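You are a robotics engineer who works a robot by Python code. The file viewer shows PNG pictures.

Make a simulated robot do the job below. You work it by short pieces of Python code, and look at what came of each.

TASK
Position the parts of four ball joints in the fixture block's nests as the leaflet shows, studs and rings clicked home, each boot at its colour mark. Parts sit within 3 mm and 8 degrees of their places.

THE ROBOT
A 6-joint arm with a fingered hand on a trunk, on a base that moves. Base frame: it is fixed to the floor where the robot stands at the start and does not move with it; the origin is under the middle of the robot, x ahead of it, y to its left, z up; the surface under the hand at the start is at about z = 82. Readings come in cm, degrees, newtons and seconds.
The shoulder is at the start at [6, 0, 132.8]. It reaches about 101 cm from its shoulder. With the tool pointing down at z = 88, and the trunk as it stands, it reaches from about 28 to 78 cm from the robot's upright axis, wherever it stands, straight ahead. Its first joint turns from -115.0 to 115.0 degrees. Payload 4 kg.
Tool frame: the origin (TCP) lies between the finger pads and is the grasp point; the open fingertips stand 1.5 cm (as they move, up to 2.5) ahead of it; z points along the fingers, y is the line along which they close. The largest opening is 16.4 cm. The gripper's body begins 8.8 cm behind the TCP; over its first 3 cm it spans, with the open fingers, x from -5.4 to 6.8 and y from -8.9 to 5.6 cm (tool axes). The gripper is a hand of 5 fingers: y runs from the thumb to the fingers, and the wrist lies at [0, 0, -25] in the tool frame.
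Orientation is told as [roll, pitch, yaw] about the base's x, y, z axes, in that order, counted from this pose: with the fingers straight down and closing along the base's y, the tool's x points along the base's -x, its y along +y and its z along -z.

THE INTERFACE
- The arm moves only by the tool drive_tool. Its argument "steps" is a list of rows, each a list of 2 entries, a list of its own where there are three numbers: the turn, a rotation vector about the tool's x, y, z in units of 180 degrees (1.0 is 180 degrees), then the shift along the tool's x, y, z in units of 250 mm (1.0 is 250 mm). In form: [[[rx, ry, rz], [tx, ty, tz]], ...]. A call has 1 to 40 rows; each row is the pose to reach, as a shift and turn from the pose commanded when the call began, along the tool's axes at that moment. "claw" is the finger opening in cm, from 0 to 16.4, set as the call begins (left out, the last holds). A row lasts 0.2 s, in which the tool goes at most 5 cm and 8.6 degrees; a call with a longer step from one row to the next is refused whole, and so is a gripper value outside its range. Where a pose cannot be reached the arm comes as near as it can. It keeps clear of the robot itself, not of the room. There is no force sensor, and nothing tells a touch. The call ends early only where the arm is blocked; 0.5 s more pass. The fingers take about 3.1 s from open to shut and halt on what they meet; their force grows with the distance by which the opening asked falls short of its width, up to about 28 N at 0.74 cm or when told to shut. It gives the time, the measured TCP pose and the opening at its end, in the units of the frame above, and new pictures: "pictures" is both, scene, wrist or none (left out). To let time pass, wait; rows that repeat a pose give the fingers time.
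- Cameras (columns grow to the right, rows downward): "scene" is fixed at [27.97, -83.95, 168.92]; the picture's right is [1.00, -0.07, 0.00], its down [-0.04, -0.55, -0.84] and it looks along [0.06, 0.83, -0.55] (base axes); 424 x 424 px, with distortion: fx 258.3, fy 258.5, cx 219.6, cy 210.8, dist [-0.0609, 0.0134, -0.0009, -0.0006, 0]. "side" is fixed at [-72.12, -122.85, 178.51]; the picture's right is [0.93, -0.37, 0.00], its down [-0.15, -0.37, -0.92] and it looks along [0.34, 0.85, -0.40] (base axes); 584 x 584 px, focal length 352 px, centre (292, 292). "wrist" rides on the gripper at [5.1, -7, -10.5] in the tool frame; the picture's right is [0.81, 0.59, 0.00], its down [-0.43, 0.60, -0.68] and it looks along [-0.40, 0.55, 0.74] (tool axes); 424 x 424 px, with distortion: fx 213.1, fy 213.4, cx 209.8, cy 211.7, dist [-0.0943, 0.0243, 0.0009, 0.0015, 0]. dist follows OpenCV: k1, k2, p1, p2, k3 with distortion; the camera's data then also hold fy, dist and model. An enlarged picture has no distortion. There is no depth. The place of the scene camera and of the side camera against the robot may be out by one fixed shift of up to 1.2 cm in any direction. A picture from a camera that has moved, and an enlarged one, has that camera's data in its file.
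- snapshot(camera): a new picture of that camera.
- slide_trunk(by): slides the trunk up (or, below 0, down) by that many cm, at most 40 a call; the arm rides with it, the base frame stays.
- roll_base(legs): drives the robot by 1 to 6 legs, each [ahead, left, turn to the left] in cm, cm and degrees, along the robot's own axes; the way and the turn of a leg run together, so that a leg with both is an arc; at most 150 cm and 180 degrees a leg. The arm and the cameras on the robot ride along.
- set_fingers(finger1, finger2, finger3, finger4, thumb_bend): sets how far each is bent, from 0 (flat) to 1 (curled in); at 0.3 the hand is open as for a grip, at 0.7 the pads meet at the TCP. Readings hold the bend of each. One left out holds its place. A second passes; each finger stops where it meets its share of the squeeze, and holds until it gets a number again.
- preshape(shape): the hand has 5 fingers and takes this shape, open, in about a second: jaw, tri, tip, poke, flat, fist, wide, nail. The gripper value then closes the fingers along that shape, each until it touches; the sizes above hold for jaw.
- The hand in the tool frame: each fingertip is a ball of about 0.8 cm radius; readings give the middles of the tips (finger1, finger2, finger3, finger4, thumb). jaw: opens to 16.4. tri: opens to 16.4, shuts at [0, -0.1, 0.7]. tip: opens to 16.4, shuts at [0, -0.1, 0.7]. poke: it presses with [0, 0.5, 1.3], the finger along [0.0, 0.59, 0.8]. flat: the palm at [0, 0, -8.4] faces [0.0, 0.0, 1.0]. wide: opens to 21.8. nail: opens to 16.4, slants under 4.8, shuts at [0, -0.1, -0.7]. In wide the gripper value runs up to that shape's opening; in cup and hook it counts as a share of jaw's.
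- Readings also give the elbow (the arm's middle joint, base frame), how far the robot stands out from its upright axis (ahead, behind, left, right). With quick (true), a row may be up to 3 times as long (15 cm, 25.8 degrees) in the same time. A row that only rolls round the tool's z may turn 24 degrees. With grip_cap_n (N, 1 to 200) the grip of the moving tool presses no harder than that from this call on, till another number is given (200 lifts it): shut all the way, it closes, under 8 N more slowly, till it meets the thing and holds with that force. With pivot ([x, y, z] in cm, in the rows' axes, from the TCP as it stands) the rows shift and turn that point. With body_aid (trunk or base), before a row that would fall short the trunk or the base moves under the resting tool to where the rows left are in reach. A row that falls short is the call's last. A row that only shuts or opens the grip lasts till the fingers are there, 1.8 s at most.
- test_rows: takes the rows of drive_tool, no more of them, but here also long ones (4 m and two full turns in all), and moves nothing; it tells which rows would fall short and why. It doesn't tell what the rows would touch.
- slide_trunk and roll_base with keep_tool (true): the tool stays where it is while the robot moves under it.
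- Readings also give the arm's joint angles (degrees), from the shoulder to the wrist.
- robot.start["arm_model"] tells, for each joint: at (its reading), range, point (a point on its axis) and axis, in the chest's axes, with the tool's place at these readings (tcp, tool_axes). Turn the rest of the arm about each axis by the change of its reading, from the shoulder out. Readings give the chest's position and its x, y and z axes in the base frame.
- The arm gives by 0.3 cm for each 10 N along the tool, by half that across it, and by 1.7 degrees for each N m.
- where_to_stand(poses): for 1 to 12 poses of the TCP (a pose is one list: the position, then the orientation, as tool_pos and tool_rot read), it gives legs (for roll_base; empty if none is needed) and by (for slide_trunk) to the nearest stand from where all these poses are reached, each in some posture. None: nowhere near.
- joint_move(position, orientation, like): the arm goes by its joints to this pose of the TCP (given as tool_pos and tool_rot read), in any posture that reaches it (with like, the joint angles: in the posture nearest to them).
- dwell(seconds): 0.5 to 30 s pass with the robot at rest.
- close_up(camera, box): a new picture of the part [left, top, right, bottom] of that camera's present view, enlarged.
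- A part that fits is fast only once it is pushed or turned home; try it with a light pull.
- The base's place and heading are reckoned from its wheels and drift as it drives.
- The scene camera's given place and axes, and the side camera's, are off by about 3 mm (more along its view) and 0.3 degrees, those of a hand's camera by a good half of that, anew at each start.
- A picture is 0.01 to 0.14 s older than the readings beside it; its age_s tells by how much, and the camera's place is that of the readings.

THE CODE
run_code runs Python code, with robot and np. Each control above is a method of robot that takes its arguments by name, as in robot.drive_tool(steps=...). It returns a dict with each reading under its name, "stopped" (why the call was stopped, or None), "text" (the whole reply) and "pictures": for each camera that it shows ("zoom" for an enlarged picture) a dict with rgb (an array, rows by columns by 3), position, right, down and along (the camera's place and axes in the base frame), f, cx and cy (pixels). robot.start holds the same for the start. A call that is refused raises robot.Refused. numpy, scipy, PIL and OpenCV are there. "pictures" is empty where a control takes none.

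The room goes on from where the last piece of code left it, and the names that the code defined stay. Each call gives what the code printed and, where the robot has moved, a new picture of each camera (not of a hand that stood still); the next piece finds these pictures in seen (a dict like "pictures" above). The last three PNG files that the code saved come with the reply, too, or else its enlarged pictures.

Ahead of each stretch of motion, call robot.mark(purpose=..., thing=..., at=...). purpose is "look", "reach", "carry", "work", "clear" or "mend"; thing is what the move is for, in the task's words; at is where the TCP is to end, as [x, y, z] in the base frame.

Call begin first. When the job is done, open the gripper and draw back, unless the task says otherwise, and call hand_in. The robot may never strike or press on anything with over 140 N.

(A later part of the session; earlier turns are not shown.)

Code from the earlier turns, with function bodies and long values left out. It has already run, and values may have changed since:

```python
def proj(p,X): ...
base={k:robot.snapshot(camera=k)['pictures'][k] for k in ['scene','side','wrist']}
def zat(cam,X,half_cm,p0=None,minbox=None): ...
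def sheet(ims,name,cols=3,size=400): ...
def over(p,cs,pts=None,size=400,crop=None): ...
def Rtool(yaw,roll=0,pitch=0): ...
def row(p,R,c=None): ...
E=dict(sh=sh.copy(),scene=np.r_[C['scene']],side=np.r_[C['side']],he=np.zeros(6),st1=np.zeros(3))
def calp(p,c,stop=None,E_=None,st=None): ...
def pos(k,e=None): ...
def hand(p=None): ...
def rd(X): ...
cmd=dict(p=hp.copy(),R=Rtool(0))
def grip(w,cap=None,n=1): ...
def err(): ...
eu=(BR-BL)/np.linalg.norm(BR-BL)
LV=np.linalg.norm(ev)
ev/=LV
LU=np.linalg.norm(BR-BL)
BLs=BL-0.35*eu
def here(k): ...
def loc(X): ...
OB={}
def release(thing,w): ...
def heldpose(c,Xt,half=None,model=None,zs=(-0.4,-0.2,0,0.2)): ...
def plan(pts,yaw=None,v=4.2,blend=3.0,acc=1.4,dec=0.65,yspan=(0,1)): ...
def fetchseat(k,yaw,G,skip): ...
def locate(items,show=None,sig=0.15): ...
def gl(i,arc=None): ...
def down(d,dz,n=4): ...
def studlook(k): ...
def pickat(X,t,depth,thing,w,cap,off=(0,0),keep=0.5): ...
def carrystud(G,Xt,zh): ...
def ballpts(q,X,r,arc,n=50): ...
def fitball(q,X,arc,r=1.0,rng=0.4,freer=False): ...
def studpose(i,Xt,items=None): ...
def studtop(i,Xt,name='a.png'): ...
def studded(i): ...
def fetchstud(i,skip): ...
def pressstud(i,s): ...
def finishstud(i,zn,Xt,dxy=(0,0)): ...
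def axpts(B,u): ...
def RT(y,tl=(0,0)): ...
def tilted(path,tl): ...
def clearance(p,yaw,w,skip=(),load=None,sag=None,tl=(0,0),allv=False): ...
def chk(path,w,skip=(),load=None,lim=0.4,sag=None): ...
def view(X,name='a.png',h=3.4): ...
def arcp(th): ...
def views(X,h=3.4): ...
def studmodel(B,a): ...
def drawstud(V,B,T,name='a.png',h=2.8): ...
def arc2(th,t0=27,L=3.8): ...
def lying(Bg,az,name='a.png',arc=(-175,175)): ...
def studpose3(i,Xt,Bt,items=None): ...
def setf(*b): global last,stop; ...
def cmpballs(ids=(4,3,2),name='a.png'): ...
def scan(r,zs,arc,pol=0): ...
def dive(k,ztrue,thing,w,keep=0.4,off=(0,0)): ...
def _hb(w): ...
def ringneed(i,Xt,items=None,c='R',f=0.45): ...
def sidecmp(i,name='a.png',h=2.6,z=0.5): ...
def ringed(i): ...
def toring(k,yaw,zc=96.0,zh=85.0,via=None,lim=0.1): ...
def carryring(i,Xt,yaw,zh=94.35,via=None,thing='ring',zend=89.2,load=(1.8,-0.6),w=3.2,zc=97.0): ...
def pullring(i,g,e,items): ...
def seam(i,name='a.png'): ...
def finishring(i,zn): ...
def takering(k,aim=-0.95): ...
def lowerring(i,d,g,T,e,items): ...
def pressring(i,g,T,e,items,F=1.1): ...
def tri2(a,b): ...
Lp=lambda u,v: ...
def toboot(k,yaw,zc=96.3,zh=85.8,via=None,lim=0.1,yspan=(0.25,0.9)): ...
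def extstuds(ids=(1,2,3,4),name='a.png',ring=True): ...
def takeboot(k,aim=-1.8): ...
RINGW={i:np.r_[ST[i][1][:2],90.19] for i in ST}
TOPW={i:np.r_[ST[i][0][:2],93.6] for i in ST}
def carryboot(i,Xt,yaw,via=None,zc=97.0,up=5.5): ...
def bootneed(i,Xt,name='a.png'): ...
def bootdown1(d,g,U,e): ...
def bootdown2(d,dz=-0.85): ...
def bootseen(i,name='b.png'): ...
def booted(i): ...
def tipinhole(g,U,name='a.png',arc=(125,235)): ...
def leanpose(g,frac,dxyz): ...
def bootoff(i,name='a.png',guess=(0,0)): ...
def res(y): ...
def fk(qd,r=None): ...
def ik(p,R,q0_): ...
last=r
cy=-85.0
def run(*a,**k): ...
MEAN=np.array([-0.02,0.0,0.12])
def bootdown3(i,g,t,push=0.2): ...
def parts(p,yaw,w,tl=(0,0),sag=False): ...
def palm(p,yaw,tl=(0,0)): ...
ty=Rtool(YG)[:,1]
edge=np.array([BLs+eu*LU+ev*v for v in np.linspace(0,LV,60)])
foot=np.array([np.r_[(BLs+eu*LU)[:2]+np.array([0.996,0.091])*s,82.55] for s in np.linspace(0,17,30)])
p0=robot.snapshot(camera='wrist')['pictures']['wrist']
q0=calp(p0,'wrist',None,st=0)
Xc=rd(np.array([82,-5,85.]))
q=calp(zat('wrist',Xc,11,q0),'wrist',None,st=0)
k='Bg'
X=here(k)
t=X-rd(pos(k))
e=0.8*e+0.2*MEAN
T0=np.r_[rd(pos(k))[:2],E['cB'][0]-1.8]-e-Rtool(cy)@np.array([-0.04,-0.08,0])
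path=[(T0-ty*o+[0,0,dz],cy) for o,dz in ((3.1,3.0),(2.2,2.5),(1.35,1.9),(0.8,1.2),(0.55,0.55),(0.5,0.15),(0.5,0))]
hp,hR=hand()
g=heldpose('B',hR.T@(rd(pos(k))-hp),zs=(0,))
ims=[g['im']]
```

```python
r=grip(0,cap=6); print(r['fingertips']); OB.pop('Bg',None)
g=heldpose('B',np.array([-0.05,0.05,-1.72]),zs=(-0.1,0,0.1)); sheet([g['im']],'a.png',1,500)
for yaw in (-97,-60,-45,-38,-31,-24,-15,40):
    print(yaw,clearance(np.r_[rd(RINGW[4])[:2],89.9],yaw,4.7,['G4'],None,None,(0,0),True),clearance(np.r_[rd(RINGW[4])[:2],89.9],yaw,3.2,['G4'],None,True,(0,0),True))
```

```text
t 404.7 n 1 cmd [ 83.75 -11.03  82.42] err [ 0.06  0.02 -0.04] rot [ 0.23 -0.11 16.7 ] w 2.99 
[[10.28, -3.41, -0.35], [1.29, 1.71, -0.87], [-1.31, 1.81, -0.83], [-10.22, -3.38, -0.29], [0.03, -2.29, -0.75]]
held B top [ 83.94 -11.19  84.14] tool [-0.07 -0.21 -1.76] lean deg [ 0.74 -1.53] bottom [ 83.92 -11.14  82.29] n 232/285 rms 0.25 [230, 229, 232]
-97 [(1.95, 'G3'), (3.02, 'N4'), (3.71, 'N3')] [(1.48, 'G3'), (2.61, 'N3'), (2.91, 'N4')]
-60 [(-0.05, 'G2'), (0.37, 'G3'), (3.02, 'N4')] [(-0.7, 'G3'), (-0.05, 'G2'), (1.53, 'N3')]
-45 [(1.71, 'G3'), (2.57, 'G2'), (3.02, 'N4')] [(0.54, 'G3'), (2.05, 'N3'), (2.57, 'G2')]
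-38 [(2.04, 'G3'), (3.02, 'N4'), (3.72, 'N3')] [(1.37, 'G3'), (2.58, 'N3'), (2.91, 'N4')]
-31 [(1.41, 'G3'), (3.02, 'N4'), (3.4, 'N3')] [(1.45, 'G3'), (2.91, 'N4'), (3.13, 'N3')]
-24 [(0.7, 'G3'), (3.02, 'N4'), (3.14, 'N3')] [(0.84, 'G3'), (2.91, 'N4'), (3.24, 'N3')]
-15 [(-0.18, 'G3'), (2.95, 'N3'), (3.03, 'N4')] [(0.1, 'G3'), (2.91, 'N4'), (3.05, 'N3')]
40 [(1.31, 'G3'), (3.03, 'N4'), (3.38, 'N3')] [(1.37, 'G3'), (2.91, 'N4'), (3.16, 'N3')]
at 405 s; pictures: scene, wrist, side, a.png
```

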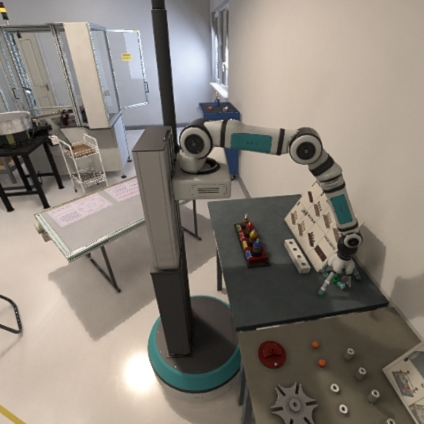

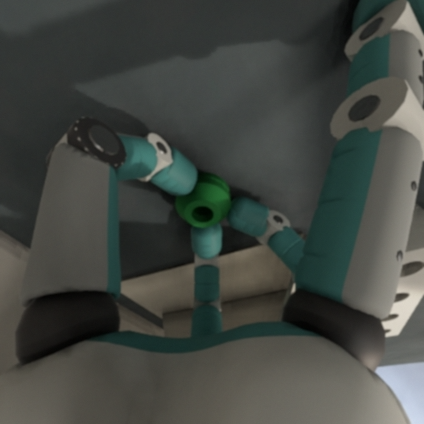

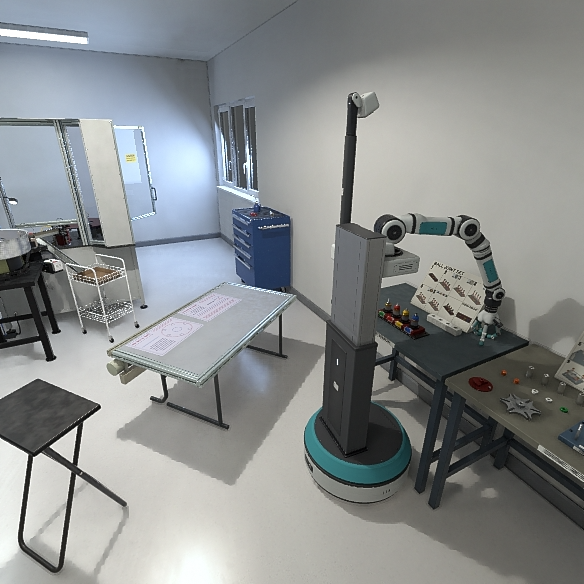

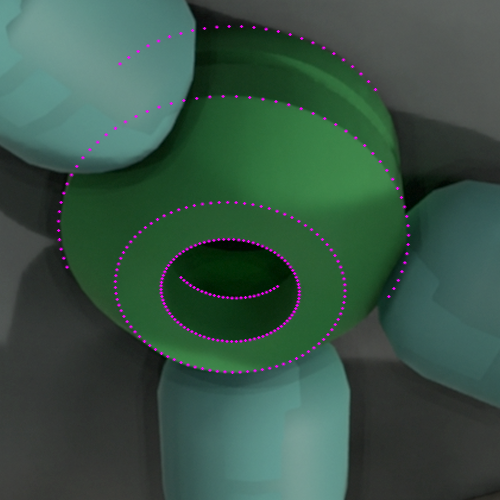

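```python
Xt=g['tool']; Y4=-35.0
o=Rtool(Y4)@np.array([Xt[0],Xt[1],0]); t=rd(TOPW[4])-o+[0.0,-0.05,0]; t[2]=93.6+0.7+1.85+Xt[2]; p=cmd['p'].copy()
pts=[p-ty*6.5+[-1.5,0,5.5],[73,-16,95.0],[59,-2,97.5],[t[0],t[1],97.4],t]
path=plan(pts,Y4,v=3.6,acc=0.7,dec=0.5,blend=4,yspan=(0.2,0.8)); load=(1.7,-0.6)
print(len(path))
for q_,y in path: print(q_.round(2),round(y),clearance(q_,y,3.0,(),load,None,(0,0),True),palm(q_,y))
print(robot.test_rows(steps=[row(q_,RT(y)) for q_,y in path])['text'])
qq=np.array(last['joint angles'],float)
for q_,y in path: qq=ik(q_,RT(y),qq)
print(qq)
```

```text
27
[ 83.77 -11.36  82.72] 17 [(0.4, 'leaf'), (1.43, 'foot'), (3.45, 'rack')] 0.28
[ 83.82 -12.17  83.44] 17 [(1.17, 'leaf'), (2.52, 'foot'), (4.09, 'rack')] 1.12
[ 83.91 -13.47  84.59] 17 [(2.27, 'leaf'), (4.26, 'foot'), (5.16, 'wall')] 2.45
[ 83.91 -15.22  86.21] 17 [(3.25, 'leaf'), (5.31, 'wall'), (6.63, 'foot')] 4.33
[ 82.72 -16.71  88.49] 17 [(3.79, 'leaf'), (6.63, 'wall'), (9.14, 'foot')] 6.36
[ 79.99 -16.78  90.56] 17 [(4.23, 'leaf'), (9.35, 'wall'), (9.89, 'rack')] 7.95
[ 77.08 -16.45  92.41] 16 [(6.06, 'leaf'), (10.33, 'rack'), (11.67, 'foot')] 9.9
[ 74.14 -15.83  94.13] 12 [(8.36, 'leaf'), (10.62, 'rack'), (13.01, 'foot')] 12.1
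[ 71.32 -14.2   95.24] 7 [(10.12, 'leaf'), (10.66, 'rack'), (13.97, 'foot')] 13.83
[ 68.83 -11.83  95.74] 3 [(9.73, 'leaf'), (10.32, 'rack'), (14.3, 'foot')] 15.14
[66.4  -9.4  96.18] -1 [(9.9, 'leaf'), (10.46, 'rack'), (13.97, 'foot')] 16.8
[63.97 -6.97 96.61] -5 [(10.72, 'rack'), (10.89, 'leaf'), (11.47, 'G1')] 18.8
[61.54 -4.53 97.05] -9 [(9.12, 'G1'), (10.37, 'rack'), (12.37, 'block')] 20.92
[59.45 -1.78 97.37] -13 [(6.86, 'G1'), (10.54, 'rack'), (11.15, 'G2')] 22.66
[58.04  1.37 97.49] -17 [(5.13, 'G1'), (8.7, 'G2'), (9.86, 'N1')] 23.7
[57.07  4.7  97.48] -21 [(3.96, 'G1'), (6.35, 'G2'), (9.33, 'N1')] 24.28
[56.1   8.03 97.47] -26 [(4.14, 'G1'), (4.69, 'G2'), (8.53, 'G3')] 24.85
[55.14 11.36 97.45] -30 [(3.63, 'G1'), (4.36, 'G2'), (6.09, 'G3')] 25.42
[54.18 14.7  97.44] -34 [(3.64, 'G2'), (4.36, 'G3'), (5.07, 'G1')] 26.0
[53.22 18.01 97.43] -35 [(3.58, 'G2'), (3.86, 'G3'), (5.89, 'G4')] 26.56
[52.36 21.   97.42] -35 [(3.58, 'G3'), (4.07, 'G4'), (4.84, 'G2')] 27.08
[51.62 23.55 97.41] -35 [(3.55, 'G3'), (3.58, 'G4'), (5.46, 'G2')] 27.51
[51.02 25.64 97.26] -35 [(3.37, 'G4'), (3.92, 'G3'), (5.99, 'G2')] 27.8
[50.58 27.15 96.62] -35 [(2.84, 'G4'), (4.19, 'G3'), (6.53, 'G2')] 27.73
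[50.45 27.61 95.51] -35 [(1.73, 'G4'), (3.69, 'G3'), (6.27, 'G2')] 27.24
[50.45 27.61 94.72] -35 [(0.94, 'G4'), (3.39, 'G3'), (5.92, 'G2')] 26.84
[50.45 27.61 94.39] -35 [(0.61, 'G4'), (3.19, 'G3'), (5.8, 'G2')] 26.67
every row is in reach
fingertips at the last pose, as now bent (base frame): [[40.1, 30.7, 94.7], [50.4, 29.8, 95.2], [52.5, 28.4, 95.2], [56.9, 18.9, 94.7], [49.1, 25.7, 95.2]]
[-44.34  51.16   0.   131.15   1.1   -2.36 -11.89]
at 405 s; pictures: scene, wrist, side
```

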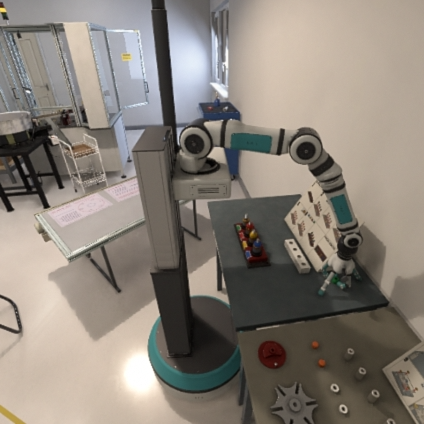

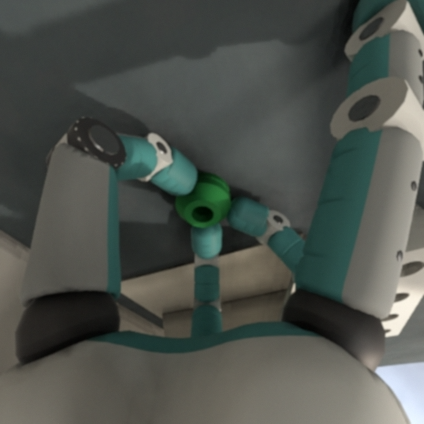

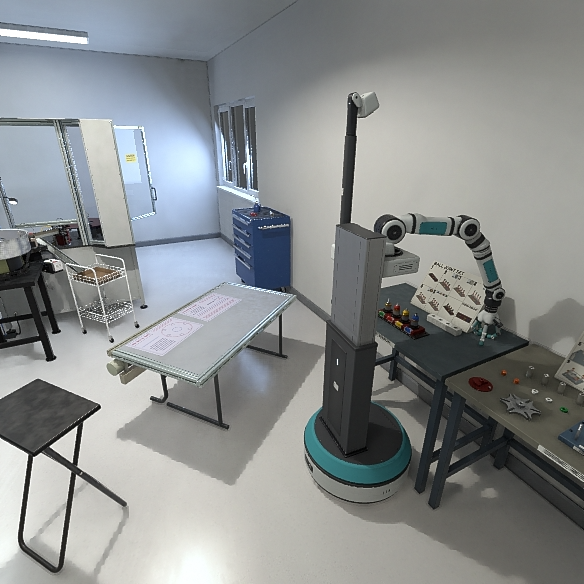

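```python
robot.mark(purpose='carry',thing='boot',at=[t[0],t[1],90.2]); run(path); print(last['fingertips'],last['joint angles'])
d,g,U,e,t=bootneed(4,Xt)
```

```text
t 411.0 n 27 cmd [50.45 27.61 94.39] err [0.2  0.13 0.14] rot [ -0.07  -0.13 -34.96] w 2.93 
[[8.86, -2.89, 0.44], [1.19, 1.7, -0.84], [-1.27, 1.8, -0.74], [-8.94, -2.81, 0.5], [0.03, -2.29, -0.75]] [-43.9, 50.8, 0.0, 131.4, -1.2, -2.3, -10.0]
ring shift [ 0.01  0.1  -0.02] 148/159 collar-ring [-0.03  0.01  1.1 ] 47/75 -> top off [-0.07  0.02] stored [0.11 0.03]
held B top [50.67 27.52 96.23] tool [-0.15 -0.17 -1.71] lean deg [ 1.8  -1.07] bottom [50.61 27.56 94.39] n 225/285 rms 0.27 [224, 225]
need [-0.25  0.02] bottom over stud top 0.81 over ring 4.22 true err [0.19 0.03 0.16]
at 411 s; pictures: scene, wrist, side, a.png
```

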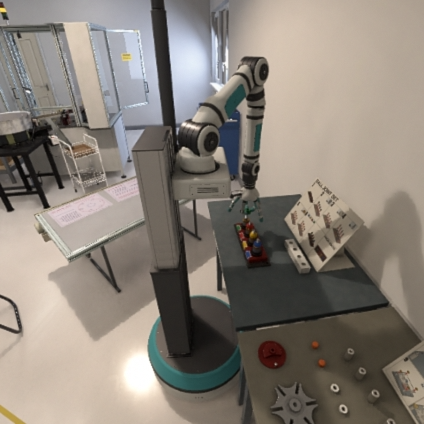

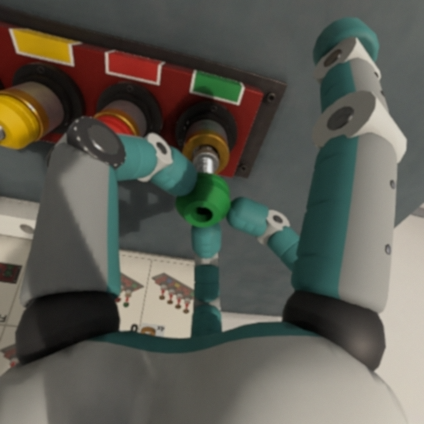

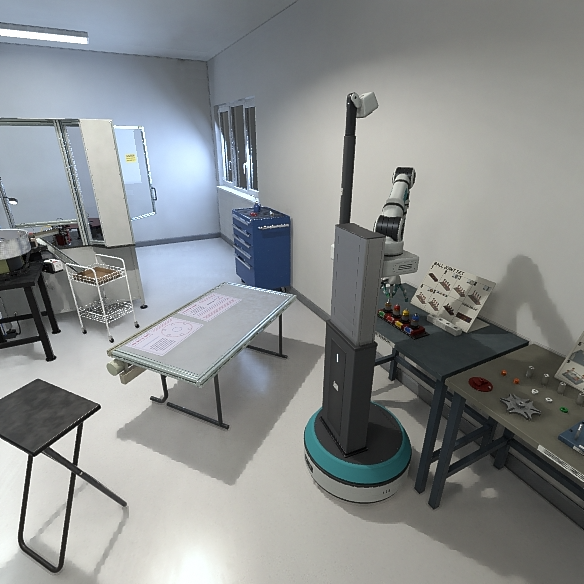

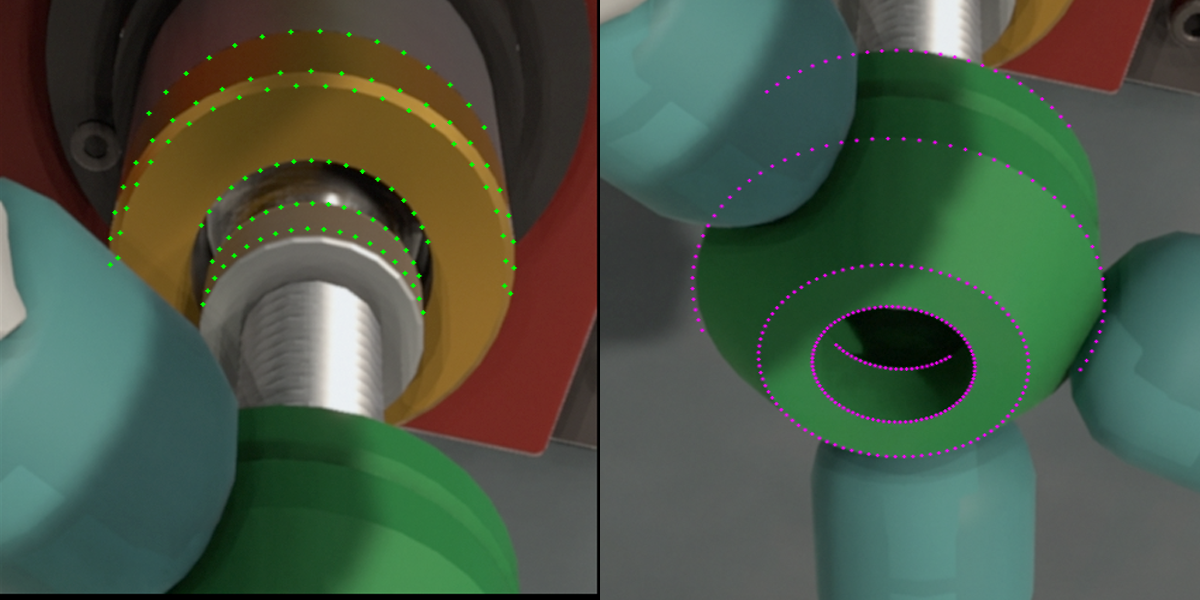

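```python
Xt=g['tool']
robot.mark(purpose='carry',thing='boot',at=[cmd['p'][0]+d[0],cmd['p'][1]+d[1],90.0])
bootdown1(d+[-0.03,0],g,U-[0,0,0.05],e)
d,g,U,e,t=bootneed(4,Xt,'b.png')
f=tipinhole(g,U,arc=(140,220))
```

```text
t 412.2 n 4 cmd [50.25 27.64 92.6 ] err [0.12 0.09 0.02] rot [  0.06  -0.   -35.09] w 2.91 
ring shift [-0.11 -0.   -0.03] 132/159 collar-ring [0.1  0.04 1.1 ] 22/75 -> top off [0.22 0.08] stored [0.11 0.03]
held B top [50.32 27.53 94.34] tool [-0.08 -0.18 -1.73] lean deg [-1.48  0.08] bottom [50.37 27.53 92.49] n 222/285 rms 0.26 [222, 222]
need [-0.06 -0.09] bottom over stud top -1.08 over ring 2.33 true err [0.23 0.09 0.05]
tip [50.29 27.48 93.57] 45 rms 0.37 vs stored [0.01 0.03] hole bottom [50.34 27.53 93.74] need [-0.05 -0.06]
at 412 s; pictures: scene, wrist, side, b.png, a.png
```

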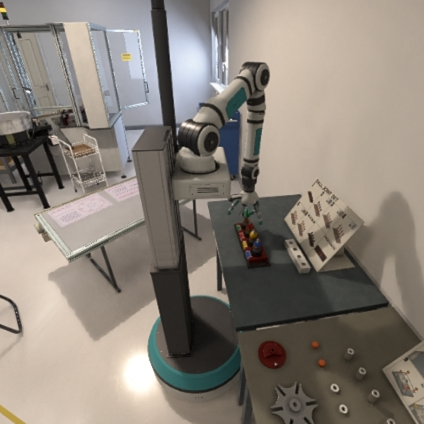

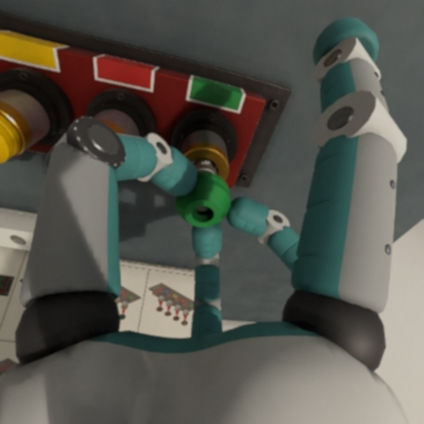

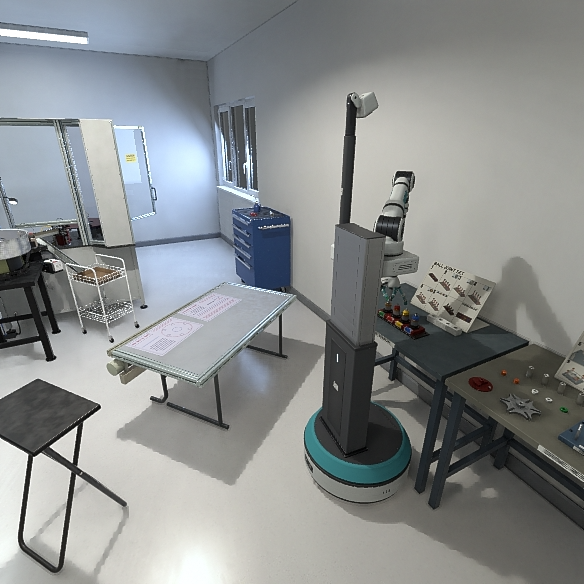

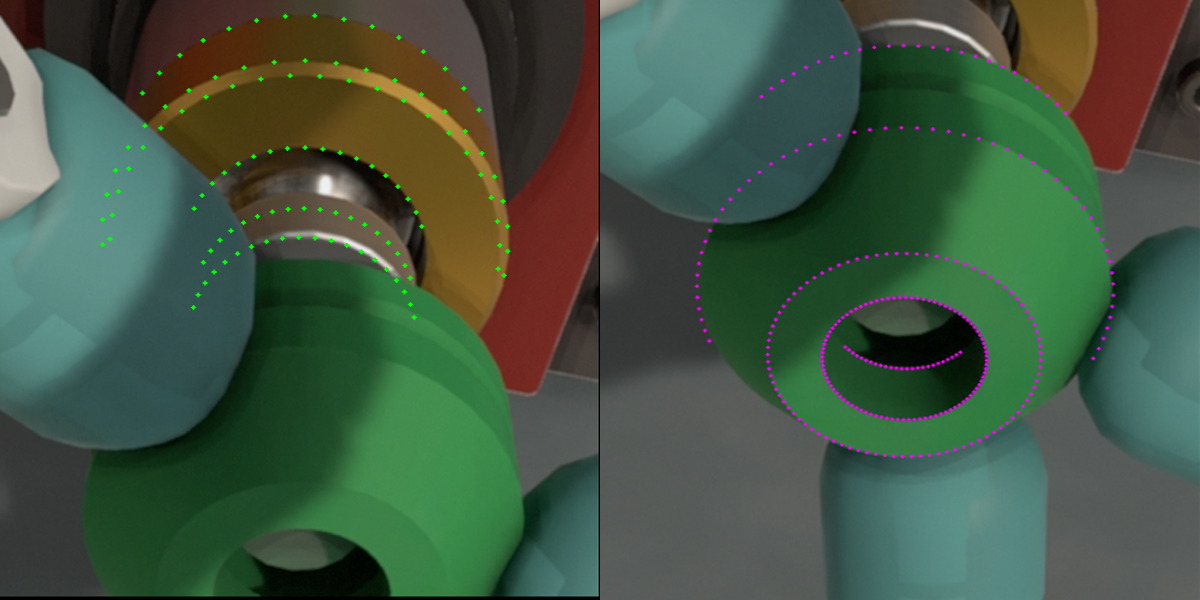

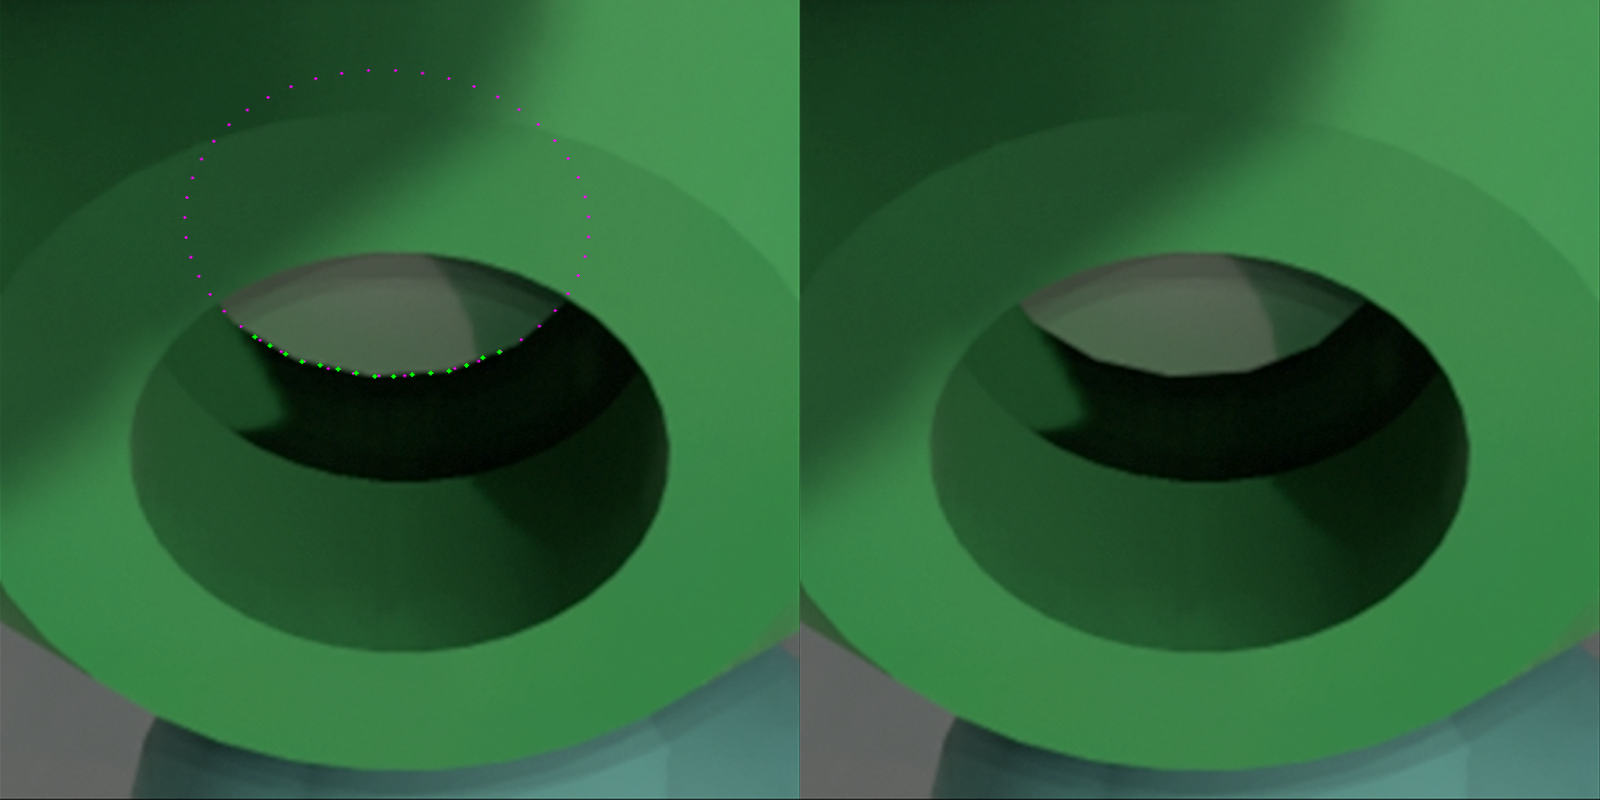

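```python
Xt=g['tool']; z0=Xt[2]; e0=e.copy(); p=cmd['p'].copy(); dd=np.array([-0.055,-0.065])
run([(p+[dd[0]*a,dd[1]*a,-0.72*z],cy) for a,z in ((1,0.0),(1,0.2),(1,0.6),(1,1))]); print(last['fingertips'])
d,g,U,e,t=bootneed(4,Xt,'b.png'); print('slip',g['tool']-Xt,'err change',e-e0)
```

```text
t 413.2 n 4 cmd [50.19 27.58 91.88] err [0.17 0.05 0.01] rot [ -0.03   0.03 -35.06] w 2.91 
[[8.86, -2.89, 0.44], [1.19, 1.7, -0.84], [-1.29, 1.83, -0.8], [-8.94, -2.81, 0.5], [0.03, -2.29, -0.75]]
ring shift [ 0.03  0.01 -0.05] 116/159 collar-ring [0.08 0.05 1.1 ] 15/75 -> top off [0.17 0.1 ] stored [0.11 0.03]
held B top [50.35 27.41 93.6 ] tool [-0.11 -0.18 -1.72] lean deg [ 0.55 -0.94] bottom [50.33 27.44 91.75] n 212/285 rms 0.26 [212, 212]
need [0.07 0.04] bottom over stud top -1.80 over ring 1.61 true err [0.14 0.04 0.06]
slip [-0.03  0.    0.01] err change [-0.09 -0.05  0.01]
at 413 s; pictures: scene, wrist, side, b.png
```

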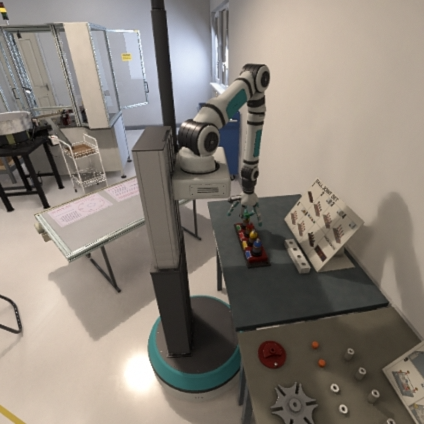

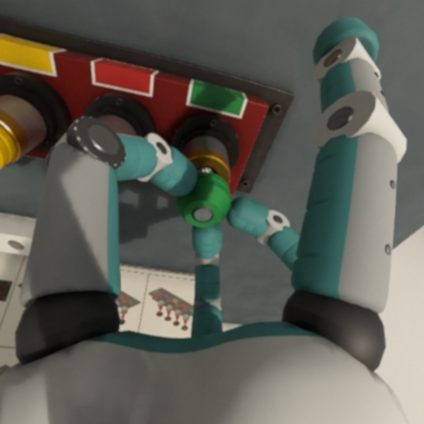

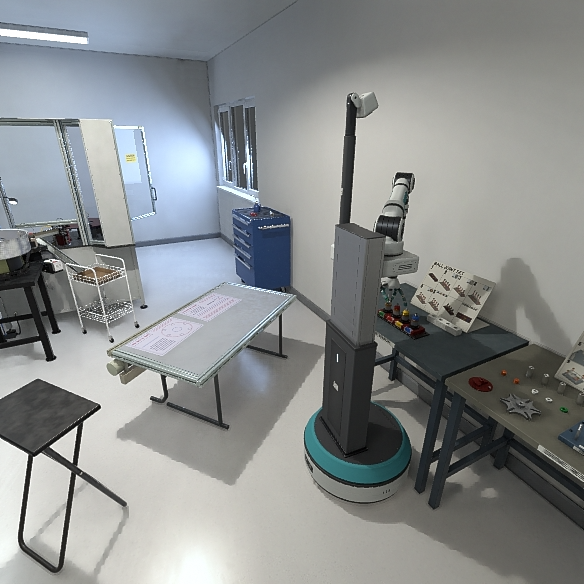

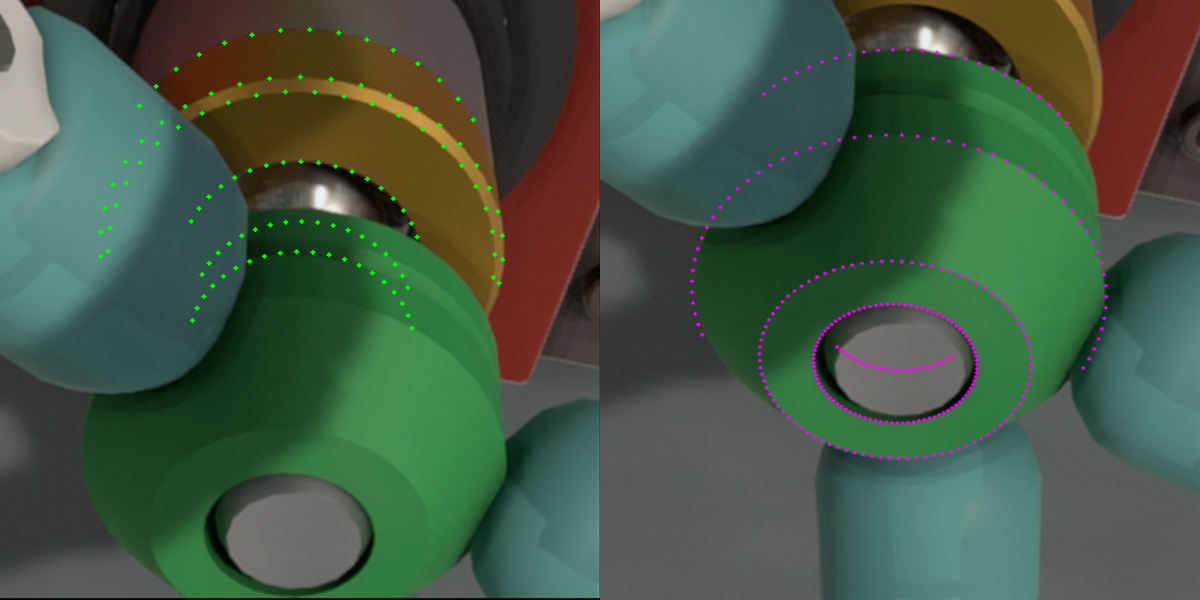

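```python
bootdown3(4,g,t); bootoff(4); bootseen(4)
```

```text
shift [-0.02  0.  ] 1.81377547927745
t 414.5 n 5 cmd [50.17 27.58 90.06] err [0.12 0.14 0.25] rot [  0.09   0.07 -35.06] w 3.05 
[[8.86, -2.89, 0.44], [1.18, 1.68, -0.91], [-1.25, 1.75, -0.77], [-8.94, -2.81, 0.5], [-0.03, -2.31, -0.87]]
ring shift [ 0.02 -0.03  0.03] 59/66 boot-ring [0.1  0.16 0.  ] 79/133 top-ring [0.17 0.12 3.41] 70 ring-nest (stored) [ 0.04 -0.  ] true err [0.1  0.17 0.23]
at 414 s; pictures: scene, wrist, side, a.png, b.png
```

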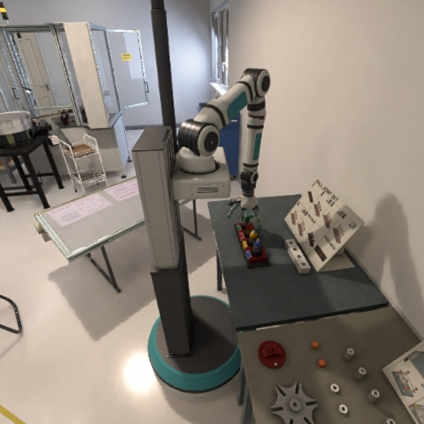

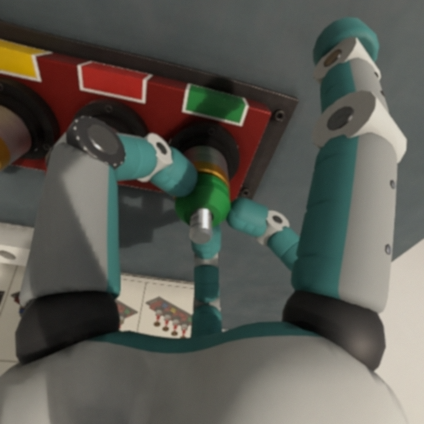

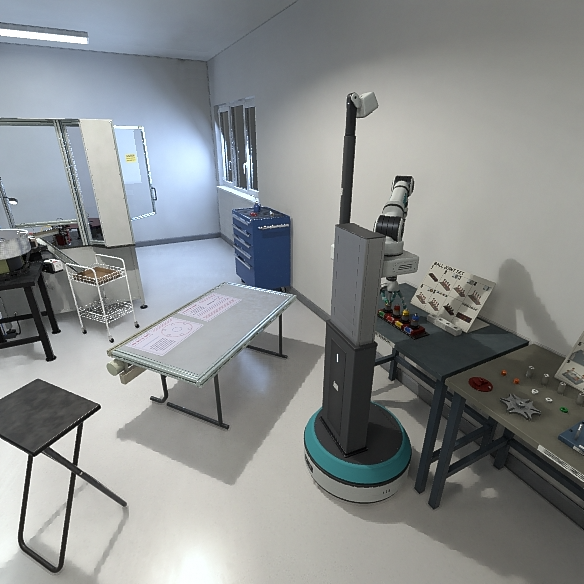

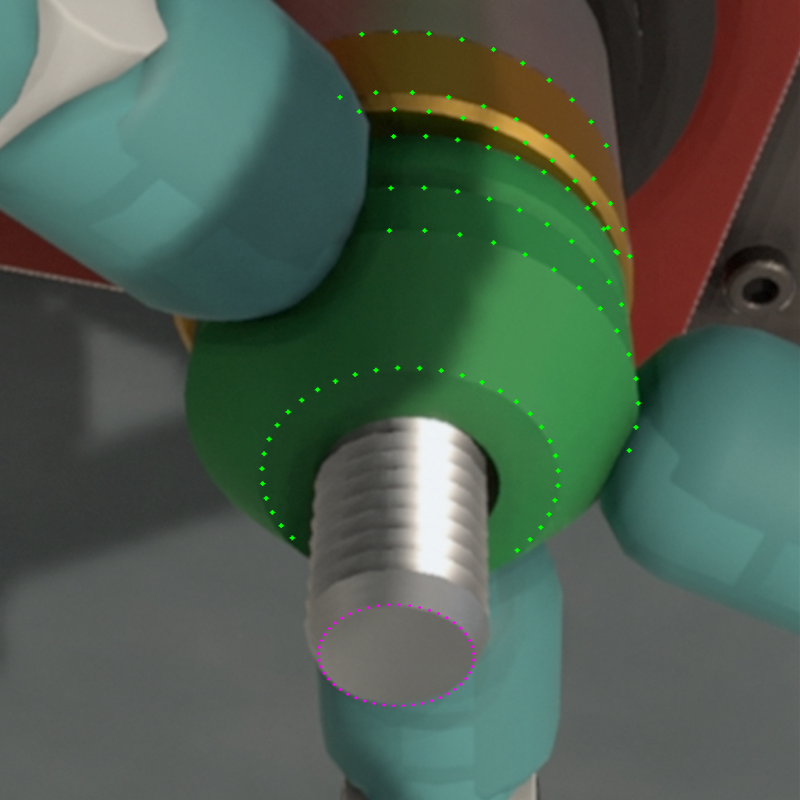

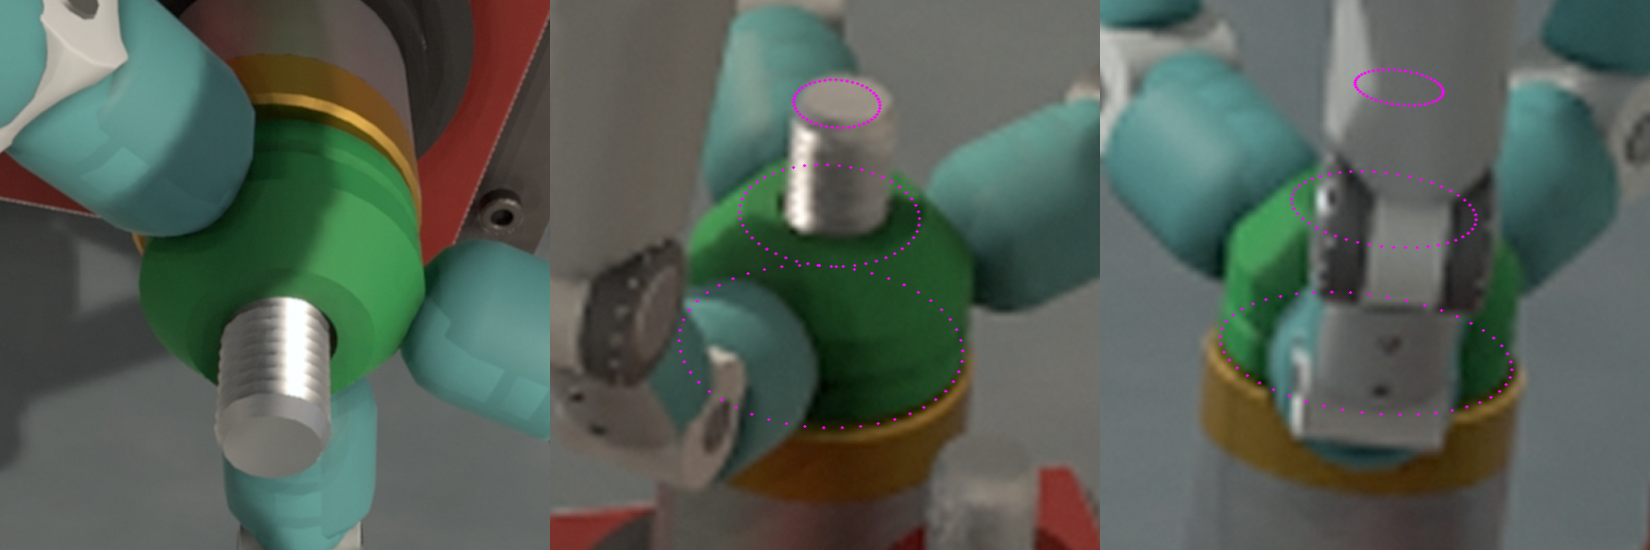

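```python
p=cmd['p'].copy(); robot.mark(purpose='carry',thing='boot',at=(p+[-0.11,-0.14,0.1]).tolist())
run([(p+[-0.06,-0.08,0.12],cy),(p+[-0.11,-0.14,0.12],cy)]); print(last['fingertips'])
bootoff(4); bootseen(4)
```

```text
t 415.1 n 2 cmd [50.06 27.44 90.18] err [0.17 0.07 0.19] rot [  0.09  -0.02 -35.05] w 3.01 
[[8.86, -2.89, 0.44], [1.16, 1.7, -0.81], [-1.25, 1.75, -0.77], [-8.94, -2.81, 0.5], [0.0, -2.3, -0.84]]
ring shift [-0.04 -0.08  0.03] 63/66 boot-ring [ 0.08 -0.    0.  ] 75/133 top-ring [0.14 0.05 3.41] 73 ring-nest (stored) [ 0.04 -0.  ] true err [0.21 0.15 0.16]
at 415 s; pictures: scene, wrist, side, a.png, b.png
```

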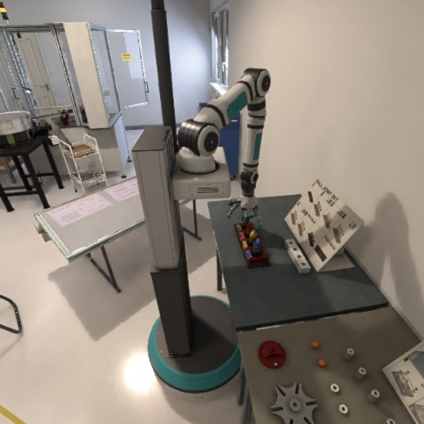

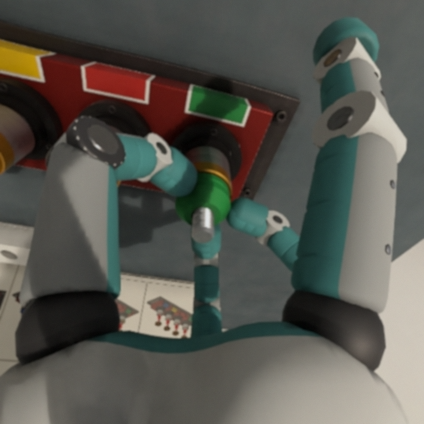

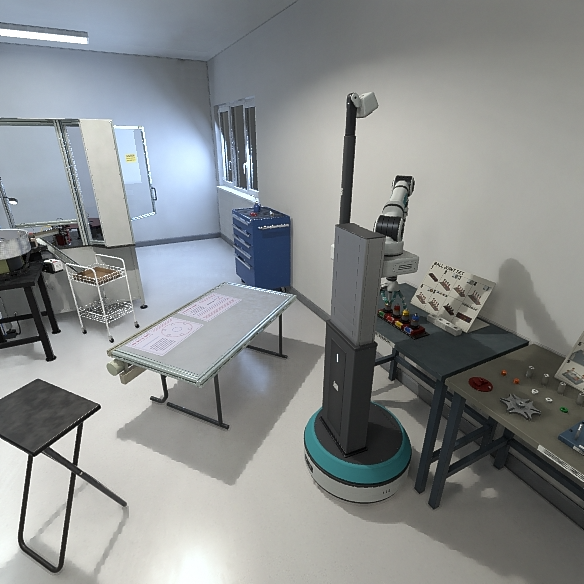

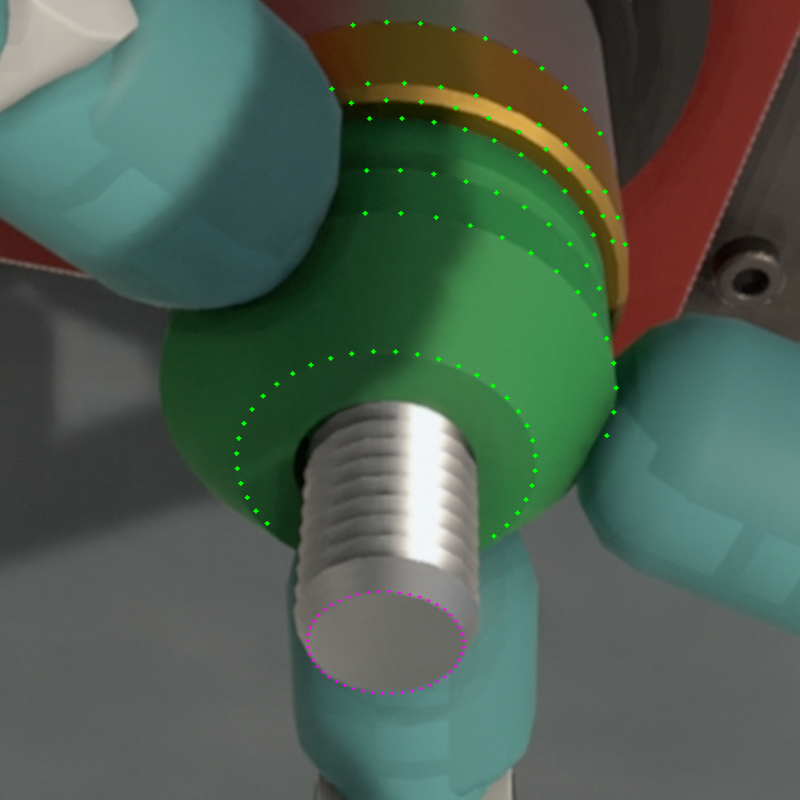

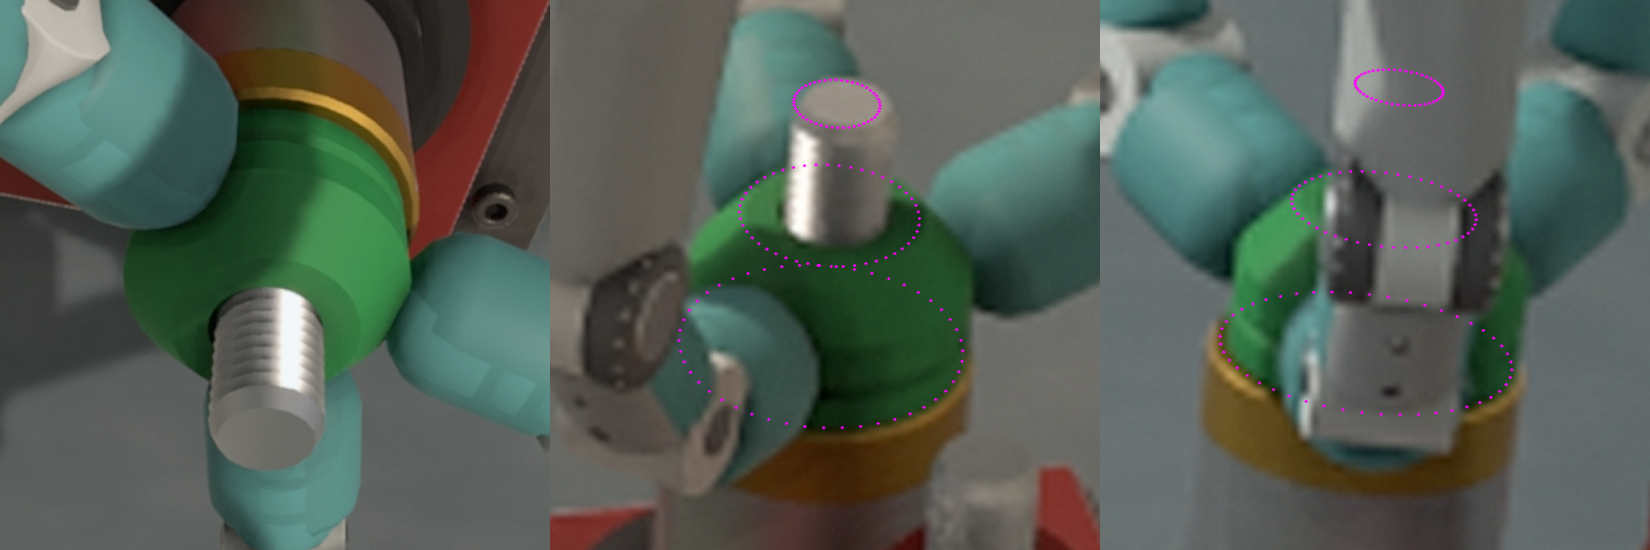

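```python
r=release('boot',4.6); print(r['fingertips']); booted(4)
bootoff(4); bootseen(4)
```

```text
t 416.6 n 1 cmd [50.06 27.44 90.18] err [0.16 0.03 0.15] rot [  0.06  -0.   -35.06] w 4.77 
[[10.94, -3.48, -0.75], [1.79, 2.47, -0.8], [-1.8, 2.53, -0.86], [-11.06, -3.57, -0.91], [0.0, -3.15, -0.83]]
ring shift [-0.03 -0.06  0.02] 65/66 boot-ring [ 0.06 -0.01  0.  ] 77/133 top-ring [0.13 0.05 3.41] 72 ring-nest (stored) [ 0.04 -0.  ] true err [0.2  0.09 0.14]
at 417 s; pictures: scene, wrist, side, a.png, b.png
```

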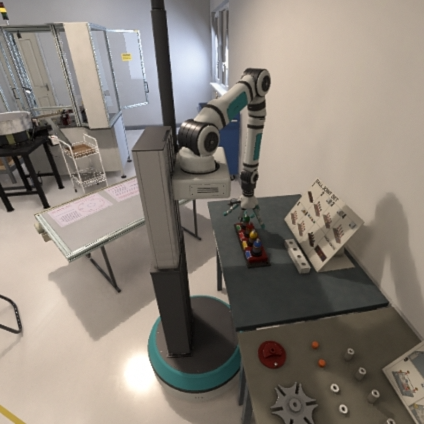

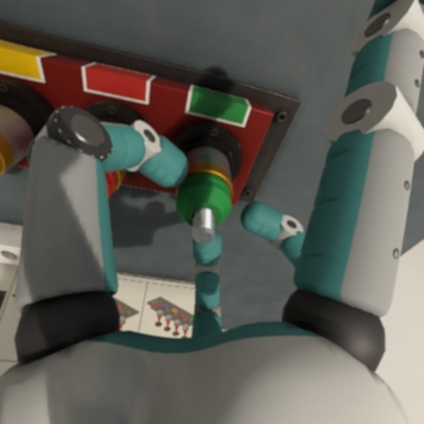

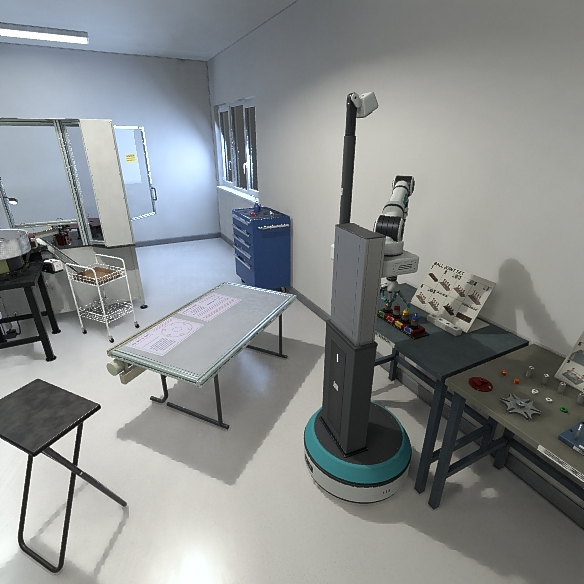

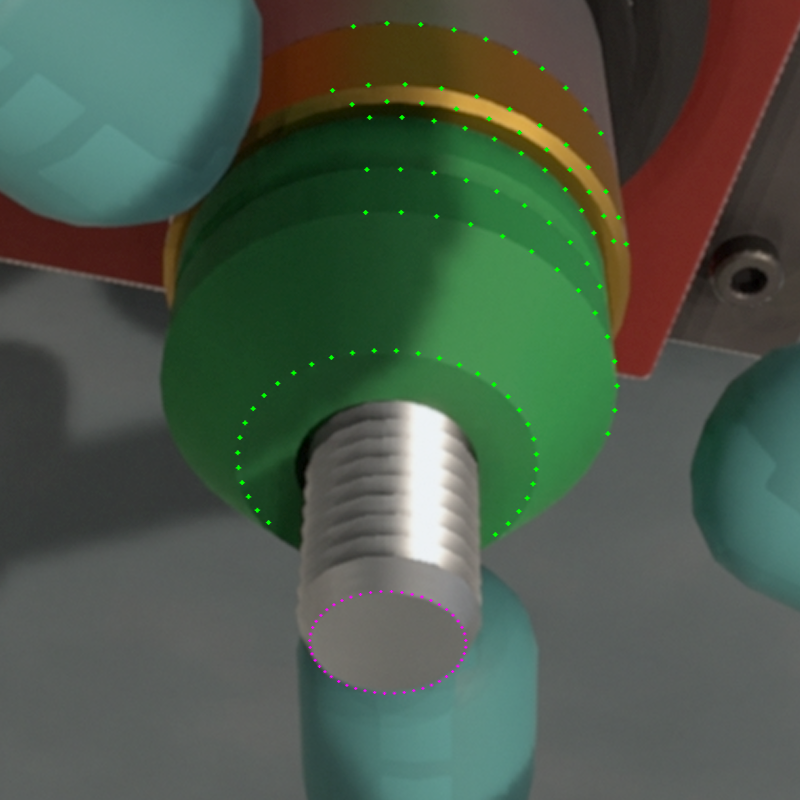

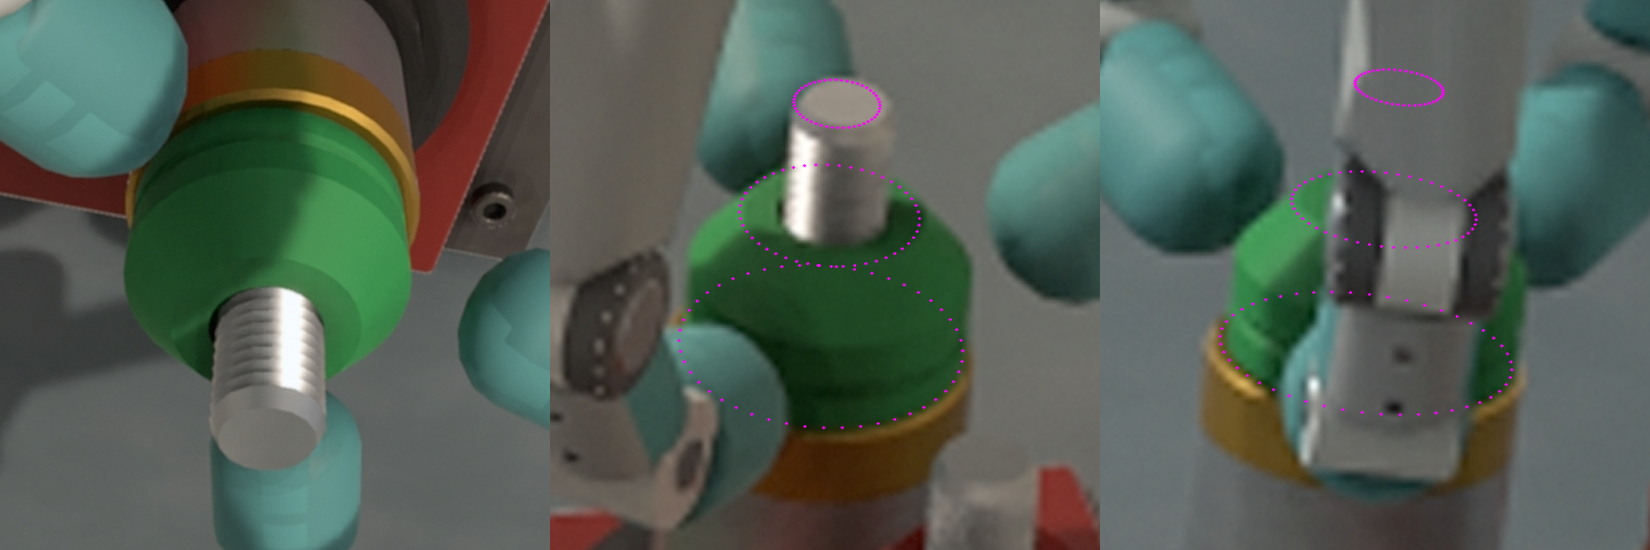

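```python
p=cmd['p'].copy(); path=plan([p+[0,0,8],p+[-1.0,0,19]],None,blend=3)
for w in (4.7,7,10): print(w,[clearance(q_,y,w)[0] for q_,y in path])
print(robot.test_rows(steps=[row(q_,RT(y)) for q_,y in path])['text'])
robot.mark(purpose='clear',thing='boot',at=path[-1][0].tolist()); run(path,10.0); print(last['joint angles'],last['fingertips'])
```

```text
4.7 [0.37, 1.44, 3.65, 6.97, 9.85, 12.16, 13.85, 14.92, 15.35]
7 [1.49, 2.58, 4.33, 7.36, 10.11, 12.36, 14.02, 15.07, 15.49]
10 [2.11, 3.08, 4.79, 7.82, 10.62, 12.76, 14.36, 15.38, 15.79]
every row is in reach
fingertips at the last pose, as now bent (base frame): [[38.1, 30.8, 109.9], [49.0, 30.5, 110.0], [52.0, 28.5, 110.0], [56.1, 18.1, 110.1], [47.3, 24.9, 110.0]]
t 419.5 n 9 cmd [ 49.06  27.44 109.18] err [0.18 0.13 0.05] rot [  0.12  -0.01 -35.04] w 9.92 
[-45.4, 21.5, 0.0, 143.0, 0.4, 15.5, -10.1] [[10.96, -3.43, -0.81], [3.39, 4.61, 0.68], [-3.43, 4.69, 0.55], [-11.28, -3.66, -1.16], [-0.05, -5.71, 0.58]]
at 419 s; pictures: scene, wrist, side
```

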